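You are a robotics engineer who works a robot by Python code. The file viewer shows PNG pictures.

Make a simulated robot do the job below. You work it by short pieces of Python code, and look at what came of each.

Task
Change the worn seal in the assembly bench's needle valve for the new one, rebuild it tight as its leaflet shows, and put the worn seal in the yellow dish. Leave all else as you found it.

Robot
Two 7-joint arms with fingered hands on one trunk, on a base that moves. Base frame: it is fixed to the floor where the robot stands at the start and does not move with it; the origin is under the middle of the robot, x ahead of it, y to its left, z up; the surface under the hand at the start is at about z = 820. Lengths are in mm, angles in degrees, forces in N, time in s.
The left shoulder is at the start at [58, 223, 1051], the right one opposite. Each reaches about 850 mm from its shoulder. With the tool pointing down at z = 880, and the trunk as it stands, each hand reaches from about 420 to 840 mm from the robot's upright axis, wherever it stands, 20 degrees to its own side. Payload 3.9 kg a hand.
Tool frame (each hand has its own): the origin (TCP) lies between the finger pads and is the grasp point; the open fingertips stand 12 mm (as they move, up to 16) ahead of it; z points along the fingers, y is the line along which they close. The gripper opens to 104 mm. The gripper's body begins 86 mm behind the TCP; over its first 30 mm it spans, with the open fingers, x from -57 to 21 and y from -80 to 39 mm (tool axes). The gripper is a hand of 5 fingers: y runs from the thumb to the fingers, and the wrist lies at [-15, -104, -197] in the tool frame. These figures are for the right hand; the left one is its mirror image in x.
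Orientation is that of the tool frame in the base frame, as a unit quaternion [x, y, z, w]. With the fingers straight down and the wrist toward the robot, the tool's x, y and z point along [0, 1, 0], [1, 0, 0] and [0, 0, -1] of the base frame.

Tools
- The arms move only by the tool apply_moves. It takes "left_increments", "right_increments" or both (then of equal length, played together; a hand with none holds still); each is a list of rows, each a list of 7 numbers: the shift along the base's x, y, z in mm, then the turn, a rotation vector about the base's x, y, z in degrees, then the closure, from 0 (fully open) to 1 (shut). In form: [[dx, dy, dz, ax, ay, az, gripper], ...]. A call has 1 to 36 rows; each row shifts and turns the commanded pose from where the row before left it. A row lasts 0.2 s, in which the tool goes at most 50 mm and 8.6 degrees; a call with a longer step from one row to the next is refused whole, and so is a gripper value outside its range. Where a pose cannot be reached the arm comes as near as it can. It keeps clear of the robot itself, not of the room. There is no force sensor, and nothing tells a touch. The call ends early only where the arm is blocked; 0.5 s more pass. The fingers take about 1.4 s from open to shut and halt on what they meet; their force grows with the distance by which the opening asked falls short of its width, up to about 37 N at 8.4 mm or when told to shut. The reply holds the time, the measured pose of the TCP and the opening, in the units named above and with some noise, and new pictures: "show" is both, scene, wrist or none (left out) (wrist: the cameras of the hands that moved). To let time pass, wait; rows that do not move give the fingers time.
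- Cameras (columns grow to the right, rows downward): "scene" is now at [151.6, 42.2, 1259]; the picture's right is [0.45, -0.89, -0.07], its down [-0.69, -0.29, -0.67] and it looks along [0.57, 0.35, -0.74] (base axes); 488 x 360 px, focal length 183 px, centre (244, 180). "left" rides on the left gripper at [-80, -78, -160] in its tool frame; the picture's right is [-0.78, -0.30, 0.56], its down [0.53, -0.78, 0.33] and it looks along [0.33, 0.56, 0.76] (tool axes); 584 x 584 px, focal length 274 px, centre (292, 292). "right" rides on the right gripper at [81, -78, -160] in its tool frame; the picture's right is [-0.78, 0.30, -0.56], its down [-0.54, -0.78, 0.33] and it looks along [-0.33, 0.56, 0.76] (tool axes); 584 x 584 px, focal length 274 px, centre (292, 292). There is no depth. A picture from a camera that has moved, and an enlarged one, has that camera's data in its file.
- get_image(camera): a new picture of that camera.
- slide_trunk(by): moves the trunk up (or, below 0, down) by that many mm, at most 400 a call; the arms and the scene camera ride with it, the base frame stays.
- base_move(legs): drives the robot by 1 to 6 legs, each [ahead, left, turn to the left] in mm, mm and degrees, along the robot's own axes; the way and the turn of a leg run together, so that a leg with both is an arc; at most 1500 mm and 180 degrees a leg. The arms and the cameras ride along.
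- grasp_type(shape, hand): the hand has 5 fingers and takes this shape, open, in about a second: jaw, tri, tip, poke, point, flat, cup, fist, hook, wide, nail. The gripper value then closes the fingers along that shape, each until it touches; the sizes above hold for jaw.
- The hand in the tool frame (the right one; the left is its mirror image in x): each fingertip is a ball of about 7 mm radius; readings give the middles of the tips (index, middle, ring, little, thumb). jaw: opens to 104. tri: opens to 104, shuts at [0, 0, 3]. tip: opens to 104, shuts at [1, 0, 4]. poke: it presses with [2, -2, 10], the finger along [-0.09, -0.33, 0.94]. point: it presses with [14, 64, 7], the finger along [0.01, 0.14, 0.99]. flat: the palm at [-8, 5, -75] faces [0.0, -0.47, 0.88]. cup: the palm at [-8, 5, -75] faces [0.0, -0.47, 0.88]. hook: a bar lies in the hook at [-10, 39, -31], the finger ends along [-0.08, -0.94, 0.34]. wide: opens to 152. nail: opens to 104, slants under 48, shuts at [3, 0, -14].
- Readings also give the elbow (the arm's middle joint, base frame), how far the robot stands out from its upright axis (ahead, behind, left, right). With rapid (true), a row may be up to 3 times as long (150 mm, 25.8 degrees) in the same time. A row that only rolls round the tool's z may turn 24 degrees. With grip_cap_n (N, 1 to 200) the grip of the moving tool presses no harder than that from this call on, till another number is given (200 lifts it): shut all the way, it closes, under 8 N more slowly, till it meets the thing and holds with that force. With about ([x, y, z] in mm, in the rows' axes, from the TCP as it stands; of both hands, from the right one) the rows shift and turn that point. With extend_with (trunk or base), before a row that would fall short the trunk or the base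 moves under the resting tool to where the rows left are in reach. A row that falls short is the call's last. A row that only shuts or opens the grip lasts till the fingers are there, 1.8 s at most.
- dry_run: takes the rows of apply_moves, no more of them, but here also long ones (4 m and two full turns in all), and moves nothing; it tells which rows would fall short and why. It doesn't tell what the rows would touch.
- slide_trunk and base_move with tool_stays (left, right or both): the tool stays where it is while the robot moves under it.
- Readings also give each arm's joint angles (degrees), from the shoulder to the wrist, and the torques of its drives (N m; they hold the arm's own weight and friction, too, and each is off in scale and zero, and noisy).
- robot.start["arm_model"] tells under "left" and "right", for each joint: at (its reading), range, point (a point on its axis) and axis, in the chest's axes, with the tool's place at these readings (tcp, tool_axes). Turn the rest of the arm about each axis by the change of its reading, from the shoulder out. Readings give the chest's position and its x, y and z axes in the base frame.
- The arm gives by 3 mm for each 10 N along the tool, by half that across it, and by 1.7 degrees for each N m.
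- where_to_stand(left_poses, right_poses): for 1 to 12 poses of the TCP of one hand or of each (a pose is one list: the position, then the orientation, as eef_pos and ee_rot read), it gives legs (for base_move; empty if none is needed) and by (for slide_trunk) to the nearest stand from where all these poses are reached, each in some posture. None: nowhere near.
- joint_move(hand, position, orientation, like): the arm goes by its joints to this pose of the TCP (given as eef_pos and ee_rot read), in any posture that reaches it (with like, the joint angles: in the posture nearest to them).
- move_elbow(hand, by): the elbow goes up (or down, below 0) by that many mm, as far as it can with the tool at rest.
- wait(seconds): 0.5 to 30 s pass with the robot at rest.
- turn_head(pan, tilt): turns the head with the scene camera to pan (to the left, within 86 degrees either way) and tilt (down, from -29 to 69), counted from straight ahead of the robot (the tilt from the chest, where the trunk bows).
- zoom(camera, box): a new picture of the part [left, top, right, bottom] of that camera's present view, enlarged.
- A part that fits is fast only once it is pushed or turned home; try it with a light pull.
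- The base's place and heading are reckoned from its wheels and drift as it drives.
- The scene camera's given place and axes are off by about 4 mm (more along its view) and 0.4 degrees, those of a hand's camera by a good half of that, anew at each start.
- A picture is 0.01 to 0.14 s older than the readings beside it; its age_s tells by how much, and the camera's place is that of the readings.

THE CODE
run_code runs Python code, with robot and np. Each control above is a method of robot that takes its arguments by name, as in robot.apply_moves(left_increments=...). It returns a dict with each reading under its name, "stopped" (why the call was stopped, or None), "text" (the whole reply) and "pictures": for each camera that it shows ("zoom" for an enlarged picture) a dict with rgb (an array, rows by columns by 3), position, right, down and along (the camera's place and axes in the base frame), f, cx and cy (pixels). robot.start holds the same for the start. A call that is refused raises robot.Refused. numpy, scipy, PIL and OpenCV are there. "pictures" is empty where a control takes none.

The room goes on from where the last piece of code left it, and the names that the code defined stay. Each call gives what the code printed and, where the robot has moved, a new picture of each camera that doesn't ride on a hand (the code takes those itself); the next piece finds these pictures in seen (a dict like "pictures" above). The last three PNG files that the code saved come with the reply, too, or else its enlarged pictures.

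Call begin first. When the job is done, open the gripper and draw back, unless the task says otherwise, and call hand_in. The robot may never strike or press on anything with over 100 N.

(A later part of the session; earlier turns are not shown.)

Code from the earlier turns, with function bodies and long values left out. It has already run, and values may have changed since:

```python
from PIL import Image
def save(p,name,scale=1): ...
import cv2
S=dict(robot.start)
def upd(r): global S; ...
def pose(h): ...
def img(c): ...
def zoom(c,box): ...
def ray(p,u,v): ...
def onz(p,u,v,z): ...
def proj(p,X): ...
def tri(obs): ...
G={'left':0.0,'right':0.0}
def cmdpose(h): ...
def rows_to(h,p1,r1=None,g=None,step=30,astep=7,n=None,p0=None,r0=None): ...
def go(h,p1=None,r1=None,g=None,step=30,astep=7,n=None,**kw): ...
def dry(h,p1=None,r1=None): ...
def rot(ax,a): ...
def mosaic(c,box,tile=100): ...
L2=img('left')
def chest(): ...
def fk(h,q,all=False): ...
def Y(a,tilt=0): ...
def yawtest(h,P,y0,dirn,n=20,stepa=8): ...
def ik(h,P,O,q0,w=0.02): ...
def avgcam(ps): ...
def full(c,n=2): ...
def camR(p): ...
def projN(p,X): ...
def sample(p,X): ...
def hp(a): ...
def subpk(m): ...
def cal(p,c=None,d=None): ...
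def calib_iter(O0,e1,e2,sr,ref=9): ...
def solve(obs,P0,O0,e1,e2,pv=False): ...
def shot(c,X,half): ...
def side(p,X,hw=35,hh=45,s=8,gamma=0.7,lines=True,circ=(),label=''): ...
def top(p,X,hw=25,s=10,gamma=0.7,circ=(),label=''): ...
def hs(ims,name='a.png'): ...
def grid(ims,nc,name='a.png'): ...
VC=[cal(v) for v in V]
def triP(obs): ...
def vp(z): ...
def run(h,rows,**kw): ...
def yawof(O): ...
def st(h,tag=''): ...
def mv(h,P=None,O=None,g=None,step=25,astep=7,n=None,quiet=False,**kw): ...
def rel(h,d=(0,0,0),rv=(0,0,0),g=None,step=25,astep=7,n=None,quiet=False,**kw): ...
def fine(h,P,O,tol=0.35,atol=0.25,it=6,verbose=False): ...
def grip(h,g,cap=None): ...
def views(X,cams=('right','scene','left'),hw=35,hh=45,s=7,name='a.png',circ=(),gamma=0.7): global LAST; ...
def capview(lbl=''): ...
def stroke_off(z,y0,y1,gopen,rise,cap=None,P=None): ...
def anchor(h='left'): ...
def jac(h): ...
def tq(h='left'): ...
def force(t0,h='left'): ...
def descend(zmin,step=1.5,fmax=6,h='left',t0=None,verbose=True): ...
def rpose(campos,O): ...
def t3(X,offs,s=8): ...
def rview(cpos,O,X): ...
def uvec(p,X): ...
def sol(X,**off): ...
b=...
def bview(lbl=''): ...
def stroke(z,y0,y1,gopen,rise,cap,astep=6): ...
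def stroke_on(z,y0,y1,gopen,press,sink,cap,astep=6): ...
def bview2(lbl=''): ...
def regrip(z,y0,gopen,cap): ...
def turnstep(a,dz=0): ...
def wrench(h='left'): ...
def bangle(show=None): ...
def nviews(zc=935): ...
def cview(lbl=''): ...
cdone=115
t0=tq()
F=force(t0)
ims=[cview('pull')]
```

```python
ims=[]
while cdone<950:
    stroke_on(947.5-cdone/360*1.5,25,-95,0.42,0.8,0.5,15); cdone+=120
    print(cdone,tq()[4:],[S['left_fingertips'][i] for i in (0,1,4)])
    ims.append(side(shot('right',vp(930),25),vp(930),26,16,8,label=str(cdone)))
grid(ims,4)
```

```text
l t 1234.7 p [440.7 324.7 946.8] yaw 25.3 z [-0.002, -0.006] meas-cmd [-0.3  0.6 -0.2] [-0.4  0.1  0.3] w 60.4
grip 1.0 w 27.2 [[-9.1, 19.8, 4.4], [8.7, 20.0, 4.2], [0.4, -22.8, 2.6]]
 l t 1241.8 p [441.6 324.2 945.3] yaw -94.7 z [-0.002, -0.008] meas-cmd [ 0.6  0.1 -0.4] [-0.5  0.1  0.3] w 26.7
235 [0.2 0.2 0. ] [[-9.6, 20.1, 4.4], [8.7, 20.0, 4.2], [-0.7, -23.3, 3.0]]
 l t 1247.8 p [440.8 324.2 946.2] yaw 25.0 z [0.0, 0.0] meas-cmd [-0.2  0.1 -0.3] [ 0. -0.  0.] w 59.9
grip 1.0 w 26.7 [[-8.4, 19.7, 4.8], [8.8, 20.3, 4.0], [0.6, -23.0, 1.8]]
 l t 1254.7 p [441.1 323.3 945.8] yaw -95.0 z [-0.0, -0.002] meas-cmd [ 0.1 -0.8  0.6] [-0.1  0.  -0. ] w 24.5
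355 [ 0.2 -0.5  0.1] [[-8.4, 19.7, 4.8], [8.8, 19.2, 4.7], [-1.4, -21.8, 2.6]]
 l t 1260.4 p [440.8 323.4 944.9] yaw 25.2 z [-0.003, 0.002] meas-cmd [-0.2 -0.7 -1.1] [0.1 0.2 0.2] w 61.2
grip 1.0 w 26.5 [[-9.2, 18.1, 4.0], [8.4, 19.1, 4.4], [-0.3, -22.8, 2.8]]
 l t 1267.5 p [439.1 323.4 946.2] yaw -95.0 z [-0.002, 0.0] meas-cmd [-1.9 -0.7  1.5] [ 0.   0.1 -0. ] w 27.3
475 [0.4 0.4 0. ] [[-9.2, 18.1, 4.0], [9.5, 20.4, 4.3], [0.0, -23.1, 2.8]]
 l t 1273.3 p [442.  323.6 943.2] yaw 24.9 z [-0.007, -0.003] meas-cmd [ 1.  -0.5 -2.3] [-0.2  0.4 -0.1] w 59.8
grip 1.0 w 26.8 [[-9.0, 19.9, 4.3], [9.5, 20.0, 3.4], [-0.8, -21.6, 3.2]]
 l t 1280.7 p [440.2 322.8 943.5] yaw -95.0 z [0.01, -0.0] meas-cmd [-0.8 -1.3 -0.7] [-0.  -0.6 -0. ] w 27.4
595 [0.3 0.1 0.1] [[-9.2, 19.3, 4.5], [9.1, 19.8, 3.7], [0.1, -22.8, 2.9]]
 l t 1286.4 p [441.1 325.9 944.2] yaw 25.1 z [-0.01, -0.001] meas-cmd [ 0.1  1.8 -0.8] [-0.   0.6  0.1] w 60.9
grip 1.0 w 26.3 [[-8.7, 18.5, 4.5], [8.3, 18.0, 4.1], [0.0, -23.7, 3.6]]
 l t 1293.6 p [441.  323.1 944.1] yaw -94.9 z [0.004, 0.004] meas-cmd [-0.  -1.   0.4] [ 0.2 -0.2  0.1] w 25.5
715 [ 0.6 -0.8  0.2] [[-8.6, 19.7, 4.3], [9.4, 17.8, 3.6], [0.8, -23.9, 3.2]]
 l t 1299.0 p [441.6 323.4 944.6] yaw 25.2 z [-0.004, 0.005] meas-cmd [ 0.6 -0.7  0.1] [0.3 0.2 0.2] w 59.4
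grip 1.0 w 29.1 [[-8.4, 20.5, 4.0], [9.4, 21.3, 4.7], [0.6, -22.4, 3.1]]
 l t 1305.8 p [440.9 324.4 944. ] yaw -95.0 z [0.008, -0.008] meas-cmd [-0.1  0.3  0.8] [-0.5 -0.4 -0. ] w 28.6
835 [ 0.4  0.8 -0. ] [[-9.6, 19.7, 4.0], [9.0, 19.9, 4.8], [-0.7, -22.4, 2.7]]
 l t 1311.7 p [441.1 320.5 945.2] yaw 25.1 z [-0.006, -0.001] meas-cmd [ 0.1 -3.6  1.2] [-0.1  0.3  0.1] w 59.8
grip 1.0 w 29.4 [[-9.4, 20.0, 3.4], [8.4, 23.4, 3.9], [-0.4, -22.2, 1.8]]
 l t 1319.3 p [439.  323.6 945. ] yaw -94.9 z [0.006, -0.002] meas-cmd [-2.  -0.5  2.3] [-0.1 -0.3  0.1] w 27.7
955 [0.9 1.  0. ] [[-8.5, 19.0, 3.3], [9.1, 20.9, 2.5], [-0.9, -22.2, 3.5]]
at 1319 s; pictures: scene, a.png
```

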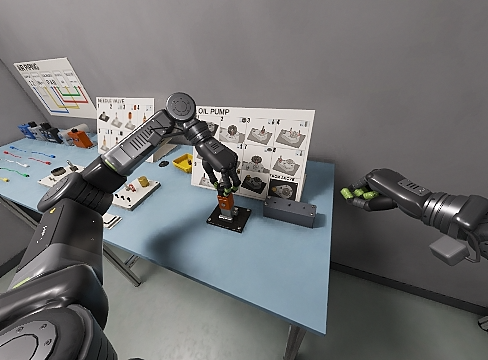

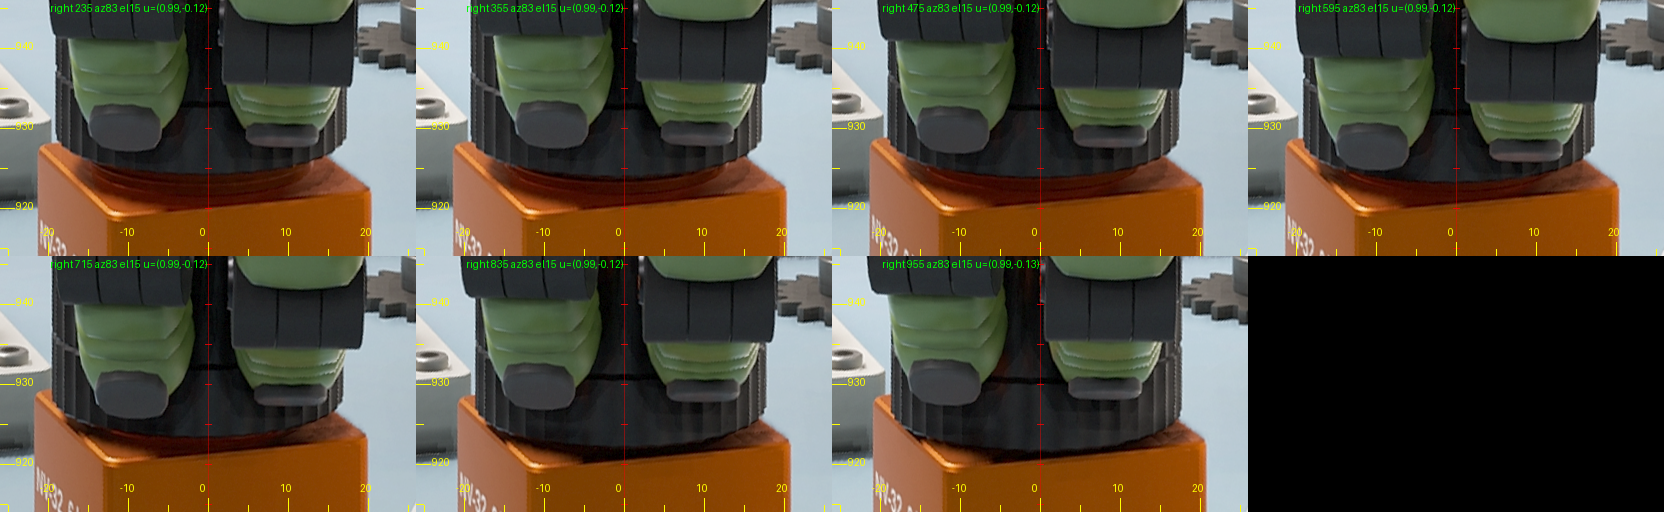

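```python
def knurl(c='right',z0=925.5,z1=931):
    p=shot(c,vp(935),28); X=vp(935); d=X-p['position']; az=np.arctan2(d[1],d[0]); u=np.array([np.sin(az),-np.cos(az),0])
    # centre from the bonnet's silhouette in the same picture
    im=side(p,vp(912),28,1.5,12,gamma=1,lines=False).astype(float).mean(0); m=np.where(im[:,0]-im[:,2]>15)[0]
    uc=(m[0]+m[-1]+1)/2/12-28; W=(m[-1]-m[0]+1)/12
    th=az+np.pi+np.radians(np.arange(-60,60,0.2)); zz=np.linspace(z1+6,z0,70)
    Q=vp(0)+u*uc+np.stack([18*np.cos(th)[None]+0*zz[:,None],18*np.sin(th)[None]+0*zz[:,None],zz[:,None]+0*th[None]],-1)
    s=sample(p,Q); g=s.astype(float).mean(2)[-35:].mean(0); g=np.log(g+3); g-=cv2.GaussianBlur(g[None],(0,0),25)[0]
    w=np.hanning(len(g)); amp={n:np.sum(g*w*np.exp(-1j*n*th)) for n in range(24,49)}
    return (255*(np.clip(s/110.,0,1))**0.8).astype(np.uint8),amp,W
regrip(943.5,25,0.42,15)
rel('left',(0,0,-0.8),(0,0,-85),astep=6); cdone+=85
regrip(943,25,0.42,26); T0=tq()
K=[knurl()]
for k in range(10):
    turnstep(-3); K.append(knurl())
n=max(range(24,49),key=lambda n:sum(abs(k[1][n]) for k in K)); print('knurls',n)
print([round(-np.degrees(np.angle(k[1][n]))/n,1) for k in K],[k[2] for k in K])
Image.fromarray(np.vstack([k[0] for k in K])).save('a.png')
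```

```text
l t 1324.8 p [438.2 323.  942.6] yaw 25.1 z [0.004, 0.002] meas-cmd [-2.8 -1.1 -0.9] [ 0.1 -0.2  0.1] w 60.8
grip 1.0 w 27.1 [[-8.8, 22.5, 4.8], [9.3, 21.3, 3.9], [0.3, -21.3, 2.9]]
 l t 1331.0 p [441.  324.8 942. ] yaw -60.0 z [0.014, -0.007] meas-cmd [-0.   0.7 -0.7] [-0.4 -0.8  0. ] w 27.6
 l t 1336.3 p [441.2 324.4 942.5] yaw 25.2 z [-0.001, 0.003] meas-cmd [ 0.2  0.3 -0.5] [0.2 0.  0.2] w 61.0
grip 1.0 w 23.3 [[-7.9, 18.3, 4.5], [9.2, 20.0, 3.5], [-0.2, -21.6, 2.5]]
yaw 22.0 lag 0.0 [441.6 324.  943.6] [-0.1  0.1  0.1] Mz -0.18 [[-8.6, 18.5, 4.2], [9.3, 18.5, 3.9], [-1.1, -22.8, 2.7]]
yaw 18.8 lag -0.2 [441.3 324.2 943.7] [-0.   0.1  0.1] Mz -0.27 [[-10.2, 18.6, 4.1], [9.3, 18.5, 3.9], [-0.9, -22.0, 3.7]]
yaw 16.0 lag 0.0 [441.2 324.1 943.7] [0.1 0.1 0. ] Mz -0.36 [[-10.2, 18.6, 4.1], [9.2, 20.0, 4.7], [-0.9, -22.0, 3.7]]
yaw 12.9 lag -0.1 [441.3 324.2 943.8] [-0.4  0.1  0. ] Mz -0.53 [[-10.2, 18.6, 4.1], [8.8, 18.8, 4.3], [-1.2, -23.1, 3.0]]
yaw 10.1 lag 0.1 [441.5 324.  943.8] [-0.4  0.3  0.1] Mz -0.37 [[-10.2, 18.6, 4.1], [8.8, 18.8, 4.3], [-0.6, -22.5, 3.7]]
yaw 7.1 lag 0.1 [441.3 323.9 943.8] [-0.2  0.3  0.1] Mz -0.70 [[-10.2, 18.6, 4.1], [8.8, 18.8, 4.3], [-0.6, -22.5, 3.7]]
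yaw 4.1 lag 0.1 [441.2 324.  943.8] [-0.1  0.2  0. ] Mz -0.81 [[-10.2, 18.6, 4.1], [8.9, 20.0, 3.5], [-0.8, -22.1, 3.1]]
yaw 1.0 lag -0.0 [441.1 324.1 943.8] [-0.   0.2  0. ] Mz -0.82 [[-10.2, 18.6, 4.1], [9.4, 19.5, 3.2], [-0.8, -22.1, 3.1]]
yaw -1.8 lag 0.2 [441.3 324.3 944. ] [-0.3  0.4  0. ] Mz -0.82 [[-10.2, 18.6, 4.1], [9.4, 19.5, 3.2], [-1.4, -22.6, 2.7]]
yaw -5.1 lag -0.1 [441.6 324.1 943.8] [-0.2  0.9  0.1] Mz -0.75 [[-10.2, 18.6, 4.1], [9.4, 19.5, 3.2], [-1.4, -22.6, 2.7]]
knurls 33
[np.float64(-0.8), np.float64(-4.3), np.float64(1.2), np.float64(-3.4), np.float64(5.0), np.float64(0.5), np.float64(-3.0), np.float64(4.7), np.float64(1.7), np.float64(-0.6), np.float64(-3.5)] [np.float64(41.75), np.float64(41.75), np.float64(41.75), np.float64(41.75), np.float64(41.75), np.float64(41.75), np.float64(41.75), np.float64(41.75), np.float64(41.75), np.float64(41.75), np.float64(41.75)]
at 1344 s; pictures: scene, a.png
```

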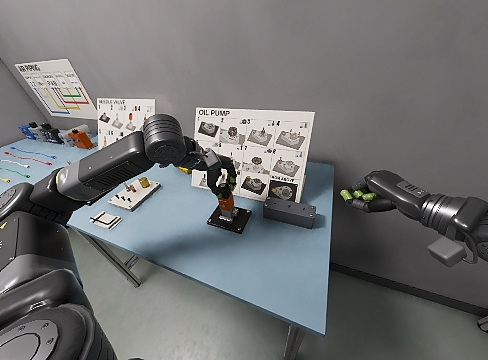

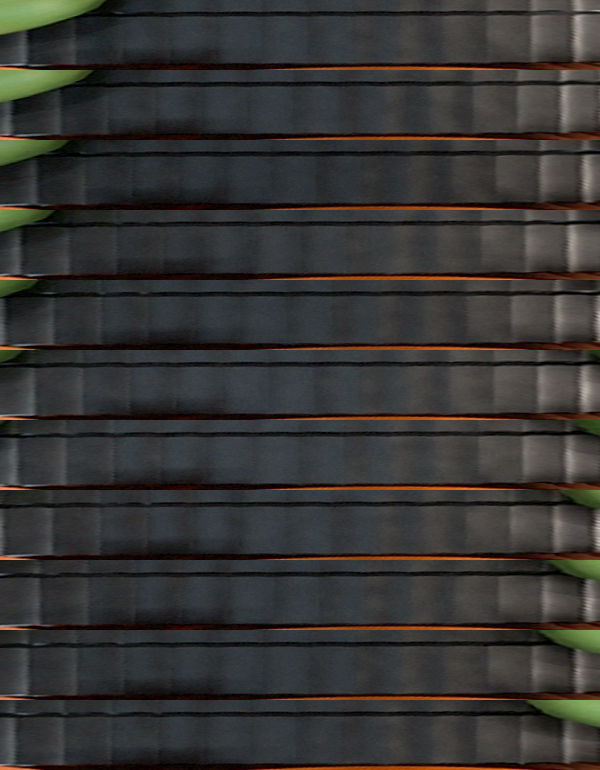

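```python
cdone+=30
def tighten(cap,nst=11,a=-3):
    regrip(943,25,0.42,cap); global T0; T0=tq()
    K=[knurl()]
    for k in range(nst):
        turnstep(a); K.append(knurl())
    ph=np.unwrap([-np.angle(k[1][36]) for k in K]); print('cap turn',np.degrees(ph-ph[0])/36,[k[2] for k in K][-1])
    Image.fromarray(np.vstack([k[0] for k in K])).save('a.png'); return K
K=tighten(26)
```

```text
l t 1348.1 p [442.2 326.1 941.1] yaw 25.2 z [-0.002, 0.004] meas-cmd [ 1.2  2.  -1.9] [0.2 0.1 0.2] w 61.8
grip 1.0 w 26.0 [[-10.0, 17.4, 3.9], [9.2, 17.0, 3.6], [0.0, -24.5, 3.5]]
yaw 22.3 lag 0.3 [440.5 327.  941.5] [0.  0.2 0.1] Mz 0.34 [[-9.7, 17.9, 5.0], [7.4, 16.6, 3.7], [-1.1, -23.0, 3.1]]
yaw 19.2 lag 0.2 [440.6 327.  941.5] [0.2 0.5 0. ] Mz -0.11 [[-9.7, 19.0, 5.3], [7.4, 16.6, 3.7], [-1.1, -23.0, 3.1]]
yaw 16.4 lag 0.4 [440.6 327.3 941.5] [ 0.2  0.3 -0. ] Mz -0.39 [[-9.7, 19.0, 5.3], [7.4, 16.6, 3.7], [-2.5, -23.4, 3.0]]
yaw 13.6 lag 0.6 [440.6 327.2 941.6] [0.6 0.4 0. ] Mz -0.11 [[-9.7, 19.0, 5.3], [7.4, 16.6, 3.7], [-2.5, -23.4, 3.0]]
yaw 10.5 lag 0.6 [440.7 327.1 941.7] [0.5 0.5 0. ] Mz -0.38 [[-9.2, 18.9, 5.6], [7.4, 16.6, 3.7], [-2.5, -23.4, 3.0]]
yaw 7.7 lag 0.7 [440.8 327.2 941.7] [0.3 0.5 0. ] Mz -0.23 [[-9.2, 18.9, 5.6], [7.4, 16.6, 3.7], [-2.5, -23.4, 3.0]]
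yaw 4.8 lag 0.8 [440.7 327.2 941.6] [ 0.5  0.  -0. ] Mz -0.44 [[-9.2, 18.9, 5.6], [8.3, 18.0, 3.5], [-2.5, -23.4, 3.0]]
yaw 1.6 lag 0.6 [440.8 327.1 941.7] [ 0.5  0.  -0.1] Mz -0.47 [[-9.2, 18.9, 5.6], [8.3, 18.0, 3.5], [-2.5, -23.4, 3.0]]
yaw -1.3 lag 0.7 [440.8 327.5 941.7] [ 0.6  0.5 -0.1] Mz -0.55 [[-8.4, 20.0, 4.6], [8.6, 17.1, 4.3], [-3.6, -23.2, 3.4]]
yaw -4.0 lag 1.0 [440.4 327.  941.7] [ 0.8  0.3 -0.1] Mz -0.94 [[-8.4, 20.0, 4.6], [8.6, 17.1, 4.3], [-2.9, -22.0, 2.8]]
yaw -6.8 lag 1.2 [440.5 327.4 941.6] [ 1.1  0.4 -0.1] Mz -0.74 [[-8.4, 20.0, 4.6], [8.6, 17.1, 4.3], [-2.9, -22.0, 2.8]]
cap turn [  0.   -0.4  -3.5  -5.4  -8.  -10.9 -13.8 -17.1 -20.5 -20.1 -20.2 -20.1] 41.666666666666664
at 1356 s; pictures: scene, a.png
```

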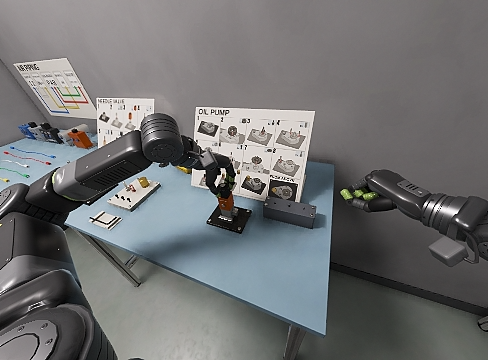

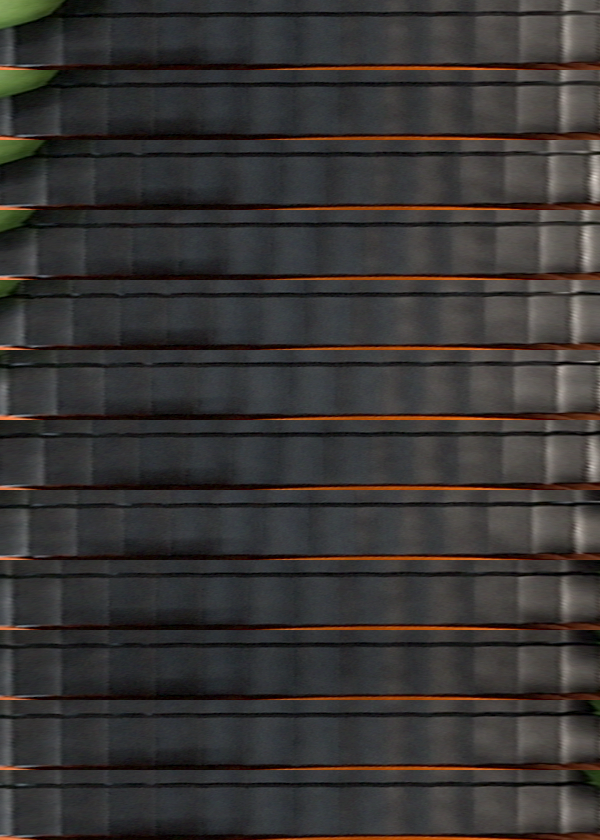

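```python
Kprev=K[-1]
rel('left',rv=(0,0,9),astep=5)
K=tighten(32,7)
print('vs before',np.degrees(np.angle(K[-1][1][36]/Kprev[1][36]))/36)
```

```text
l t 1356.9 p [441.7 326.1 941.3] yaw 1.6 z [0.004, 0.001] meas-cmd [ 0.7  2.  -1.7] [ 0.1 -0.2  0.6] w 20.3
 l t 1360.1 p [439.9 325.8 943.7] yaw 24.9 z [-0.003, 0.002] meas-cmd [-1.1  1.7  0.7] [ 0.1  0.2 -0.1] w 60.5
grip 1.0 w 25.8 [[-8.4, 21.7, 4.3], [10.1, 19.4, 2.6], [-0.1, -21.7, 3.1]]
yaw 22.0 lag 0.0 [439.8 327.6 942.8] [-0.6  0.7  0.1] Mz 0.38 [[-7.9, 20.4, 3.3], [9.5, 18.7, 2.9], [-2.4, -21.9, 2.6]]
yaw 19.4 lag 0.4 [440.7 327.  942.8] [-0.5  0.9  0.1] Mz -0.10 [[-7.9, 20.4, 3.3], [9.5, 18.7, 2.9], [-3.3, -22.5, 2.8]]
yaw 16.4 lag 0.4 [440.8 327.2 942.7] [-0.2  1.3  0.1] Mz 0.25 [[-7.9, 20.4, 3.3], [9.5, 18.7, 2.9], [-3.7, -21.4, 3.9]]
yaw 14.0 lag 1.0 [438.8 328.  943.4] [-0.1  1.7  0.1] Mz 0.05 [[-9.3, 21.0, 4.2], [9.5, 18.7, 2.9], [-3.7, -21.4, 3.9]]
yaw 10.5 lag 0.6 [438.9 329.2 942.8] [0.3 1.8 0.1] Mz -0.24 [[-9.4, 20.2, 4.6], [8.8, 17.3, 3.4], [6.3, -20.0, 1.4]]
yaw 7.9 lag 0.9 [440.8 329.3 942.8] [0.7 2.3 0.2] Mz -0.00 [[-8.7, 20.4, 4.2], [9.7, 15.7, 3.5], [3.9, -20.4, 1.6]]
yaw 4.8 lag 0.8 [440.8 329.5 942.8] [0.8 2.6 0.3] Mz 0.23 [[-8.4, 21.8, 3.9], [10.2, 16.1, 3.1], [3.0, -19.7, 1.9]]
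cap turn [ 0.  -1.9 -1.3 -1.2 -1.7 -2.  -2.  -2.1] 41.833333333333336
vs before 0.5755869322064388
at 1367 s; pictures: scene, a.png
```

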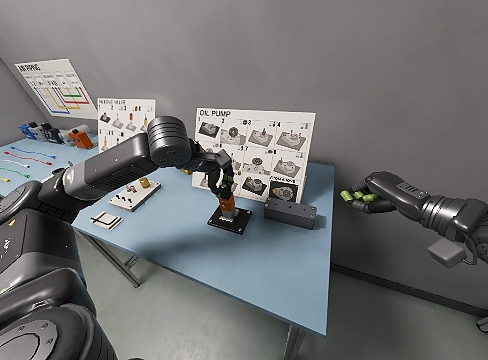

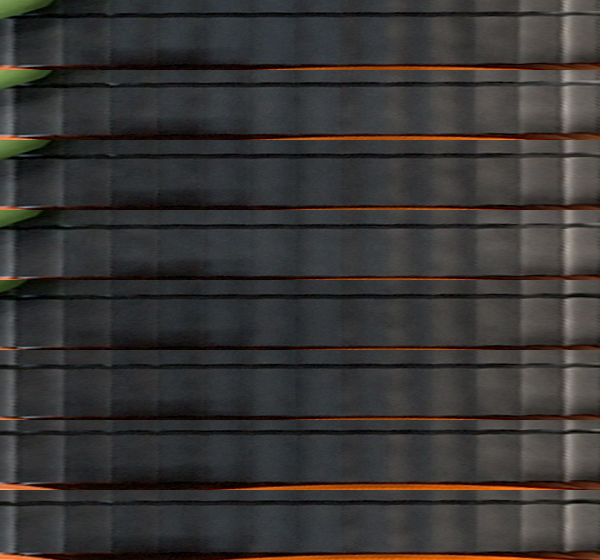

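```python
Kt=K[-1]
run('left',[[0]*6+[0.35]]); st('left')
k1=knurl()
anchor(); rel('left',(0,0,45),step=10); rel('left',(0,0,25))
k2=knurl()
print([np.degrees(np.angle(k[1][36]/Kt[1][36]))/36 for k in (k1,k2)],k1[2],k2[2])
Image.fromarray(np.vstack([Kprev[0],Kt[0],k1[0],k2[0]])).save('b.png')
a2=shot('right',vp(895),75); b2_=shot('scene',vp(895),75)
hs([side(b,vp(895),40,75,6,label='BEFORE'),side(b2_,vp(895),40,75,6,label='NOW'),side(a2,vp(895),40,75,6,label='NOW')])
```

```text
l t 1369.2 p [440.4 323.  944.1] yaw 3.9 z [0.003, 0.003] meas-cmd [-0.6 -1.1  1.1] [ 0.2 -0.2 -0.1] w 70.0
 l t 1370.6 p [442.  325.1 990.8] yaw 3.9 z [0.003, 0.003] meas-cmd [1.6 2.1 1.7] [0. 0. 0.] w 69.8
 l t 1371.2 p [ 440.7  325.  1012.9] yaw 3.9 z [0.001, 0.004] meas-cmd [ 0.3  2.  -1.2] [0.1 0.1 0. ] w 69.8
[np.float64(-0.7129202129567714), np.float64(-1.209917438784112)] 41.666666666666664 41.666666666666664
Traceback (most recent call last):
  File "code126", line 10, in <module>
    hs([side(b,vp(895),40,75,6,label='BEFORE'),side(b2_,vp(895),40,75,6,label='NOW'),side(a2,vp(895),40,75,6,label='NOW')])
        ~~~~^^^^^^^^^^^^^^^^^^^^^^^^^^^^^^^^^^
  File "code18", line 15, in side
    X=np.array(X,float); d=X-p['position']; az=np.arctan2(d[1],d[0]); u=np.array([np.sin(az),-np.cos(az),0]); zz=np.array([0,0,1.])
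                             ~^^^^^^^^^^^^
TypeError: tuple indices must be integers or slices, not str
at 1371 s; pictures: scene, b.png
```

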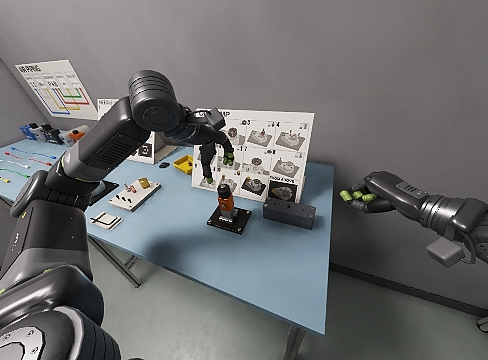

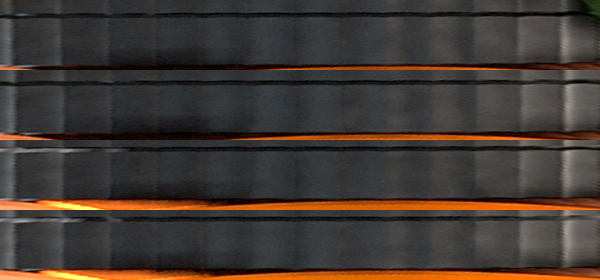

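```python
upd(robot.grasp_type(shape='jaw',hand='left')); G['left']=0
anchor(); mv('left',[380,420,1020],Y(-40,25)); mv('left',[380,420,1000],Y(-40,25))
l2=shot('left',vp(895),75); s2=shot('scene',vp(895),75)
hs([side(VC[10],vp(895),36,75,6,label='BEFORE'),side(l2,vp(895),36,75,6,label='NOW'),side(VC[2],vp(895),36,75,6,label='BEFORE'),side(s2,vp(895),36,75,6,label='NOW')])
save(full('left'),'l.png',0.8)
```

```text
l t 1374.4 p [ 379.4  419.1 1019.3] yaw -40.1 z [0.323, -0.272] meas-cmd [-0.6 -0.9 -0.7] [ 0.   0.  -0.1] w 97.0
 l t 1375.1 p [ 379.1  418.2 1001.1] yaw -40.0 z [0.323, -0.272] meas-cmd [-0.9 -1.8  1.1] [-0.   0.1  0. ] w 97.0
at 1378 s; pictures: scene, a.png, l.png
```

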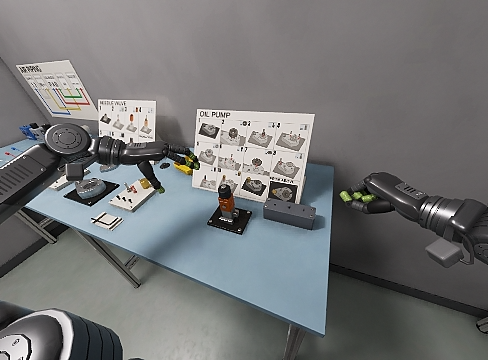

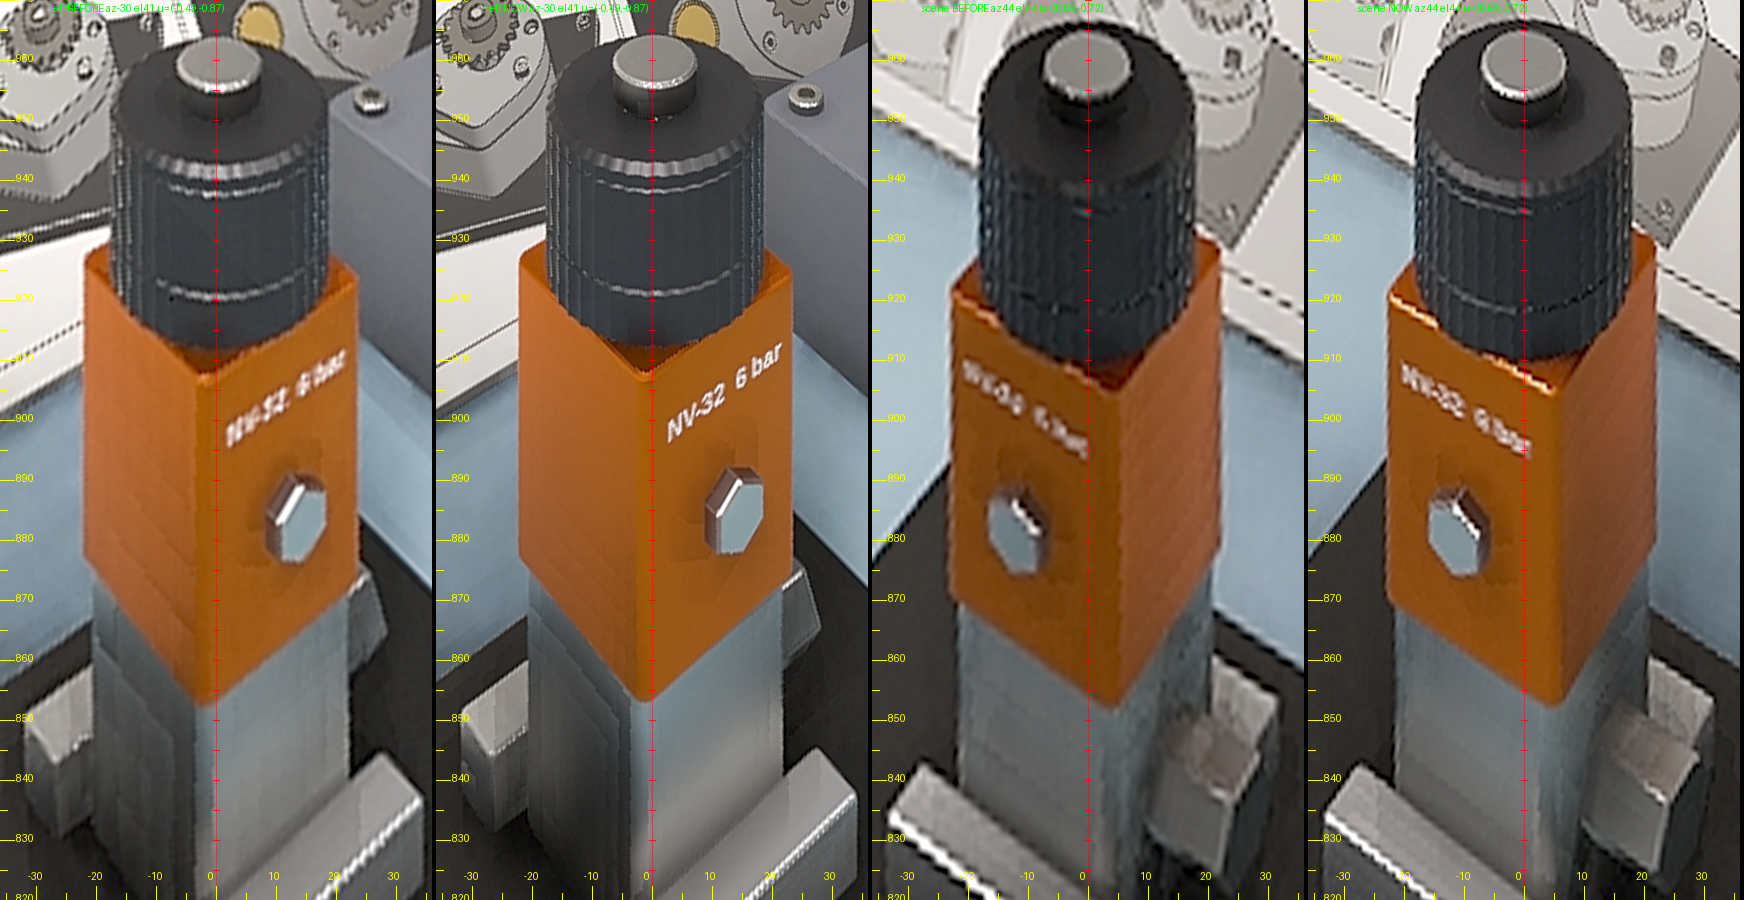

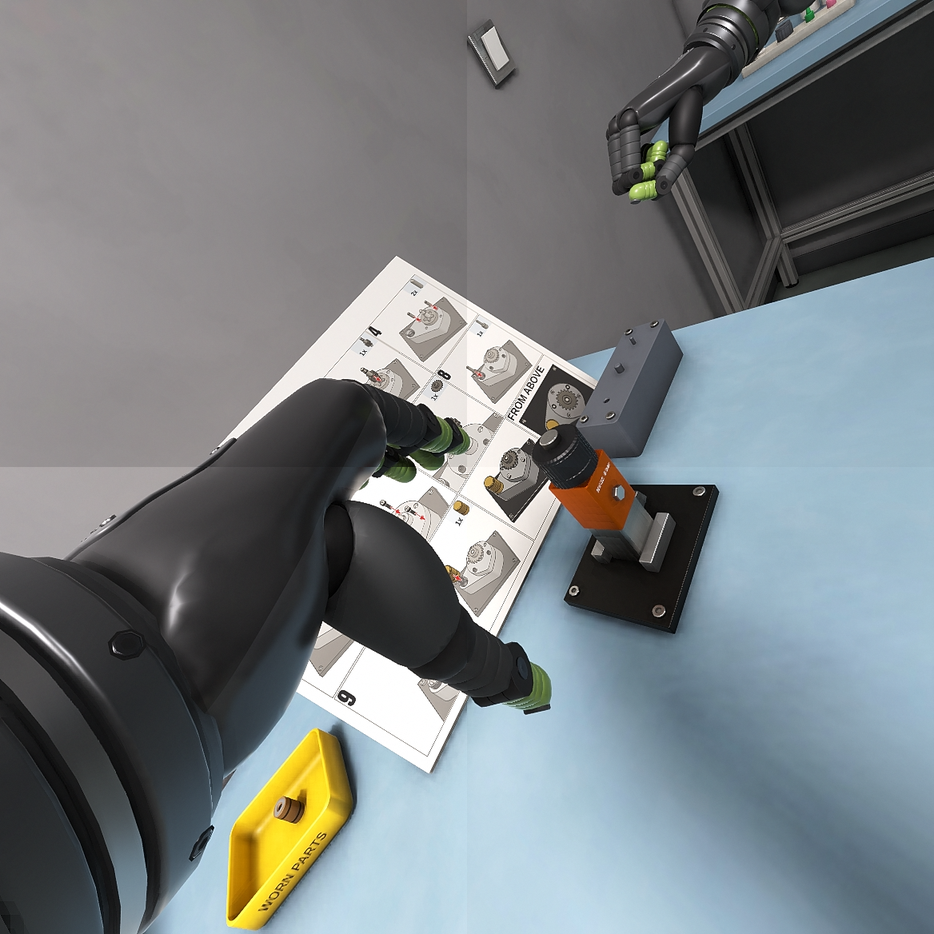

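```python
anchor(); mv('left',[360,520,1060],Y(0)); mv('left',[340,720,1080],Y(15))
Lf=img('left')
mv('left',[350,520,1070],Y(0))
anchor('right'); mv('right',[450,-80,1020],Y(40,20)); upd(robot.grasp_type(shape='jaw',hand='right'))
hs([L2['rgb'],Lf['rgb']])
print(S['left_grip_width'],S['right_grip_width'])
```

```text
l t 1382.3 p [ 361.7  520.2 1057.5] yaw 0.2 z [-0.001, 0.004] meas-cmd [ 1.7  0.2 -2.5] [0.2 0.1 0.2] w 97.0
 l t 1384.7 p [ 342.   719.4 1081.7] yaw 14.7 z [-0.006, -0.001] meas-cmd [ 2.  -0.6  1.7] [-0.   0.3 -0.3] w 97.0
 l t 1387.2 p [ 353.9  518.3 1068.8] yaw 0.2 z [-0.0, 0.006] meas-cmd [ 3.9 -1.7 -1.2] [ 0.3 -0.   0.2] w 97.0
 r t 1389.6 p [ 450.3  -79.4 1020.3] yaw 39.9 z [0.264, 0.22] meas-cmd [0.3 0.6 0.3] [ 0.1 -0.1 -0.1] w 0.1
97.0 95.1
at 1391 s; pictures: scene, a.png
```

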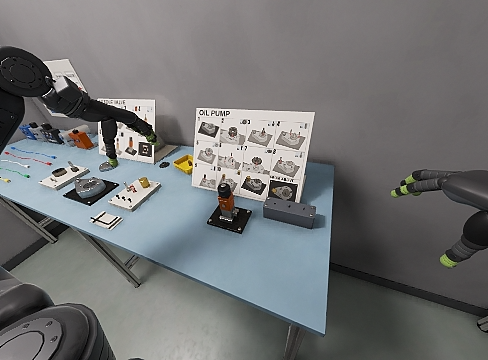

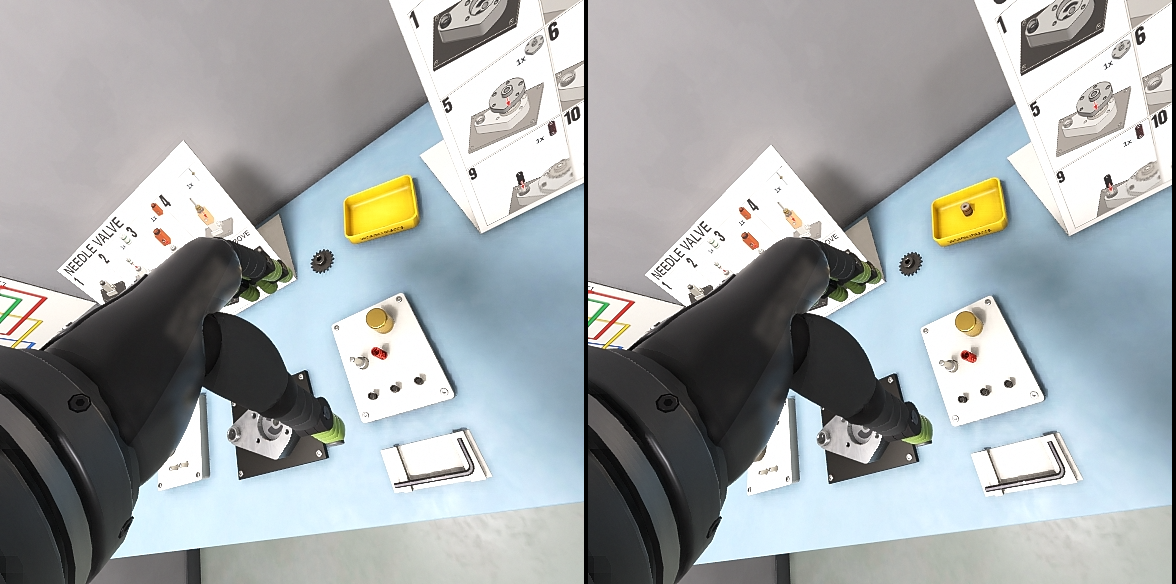

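Request:
hand_in()

```text
Handed in.
```

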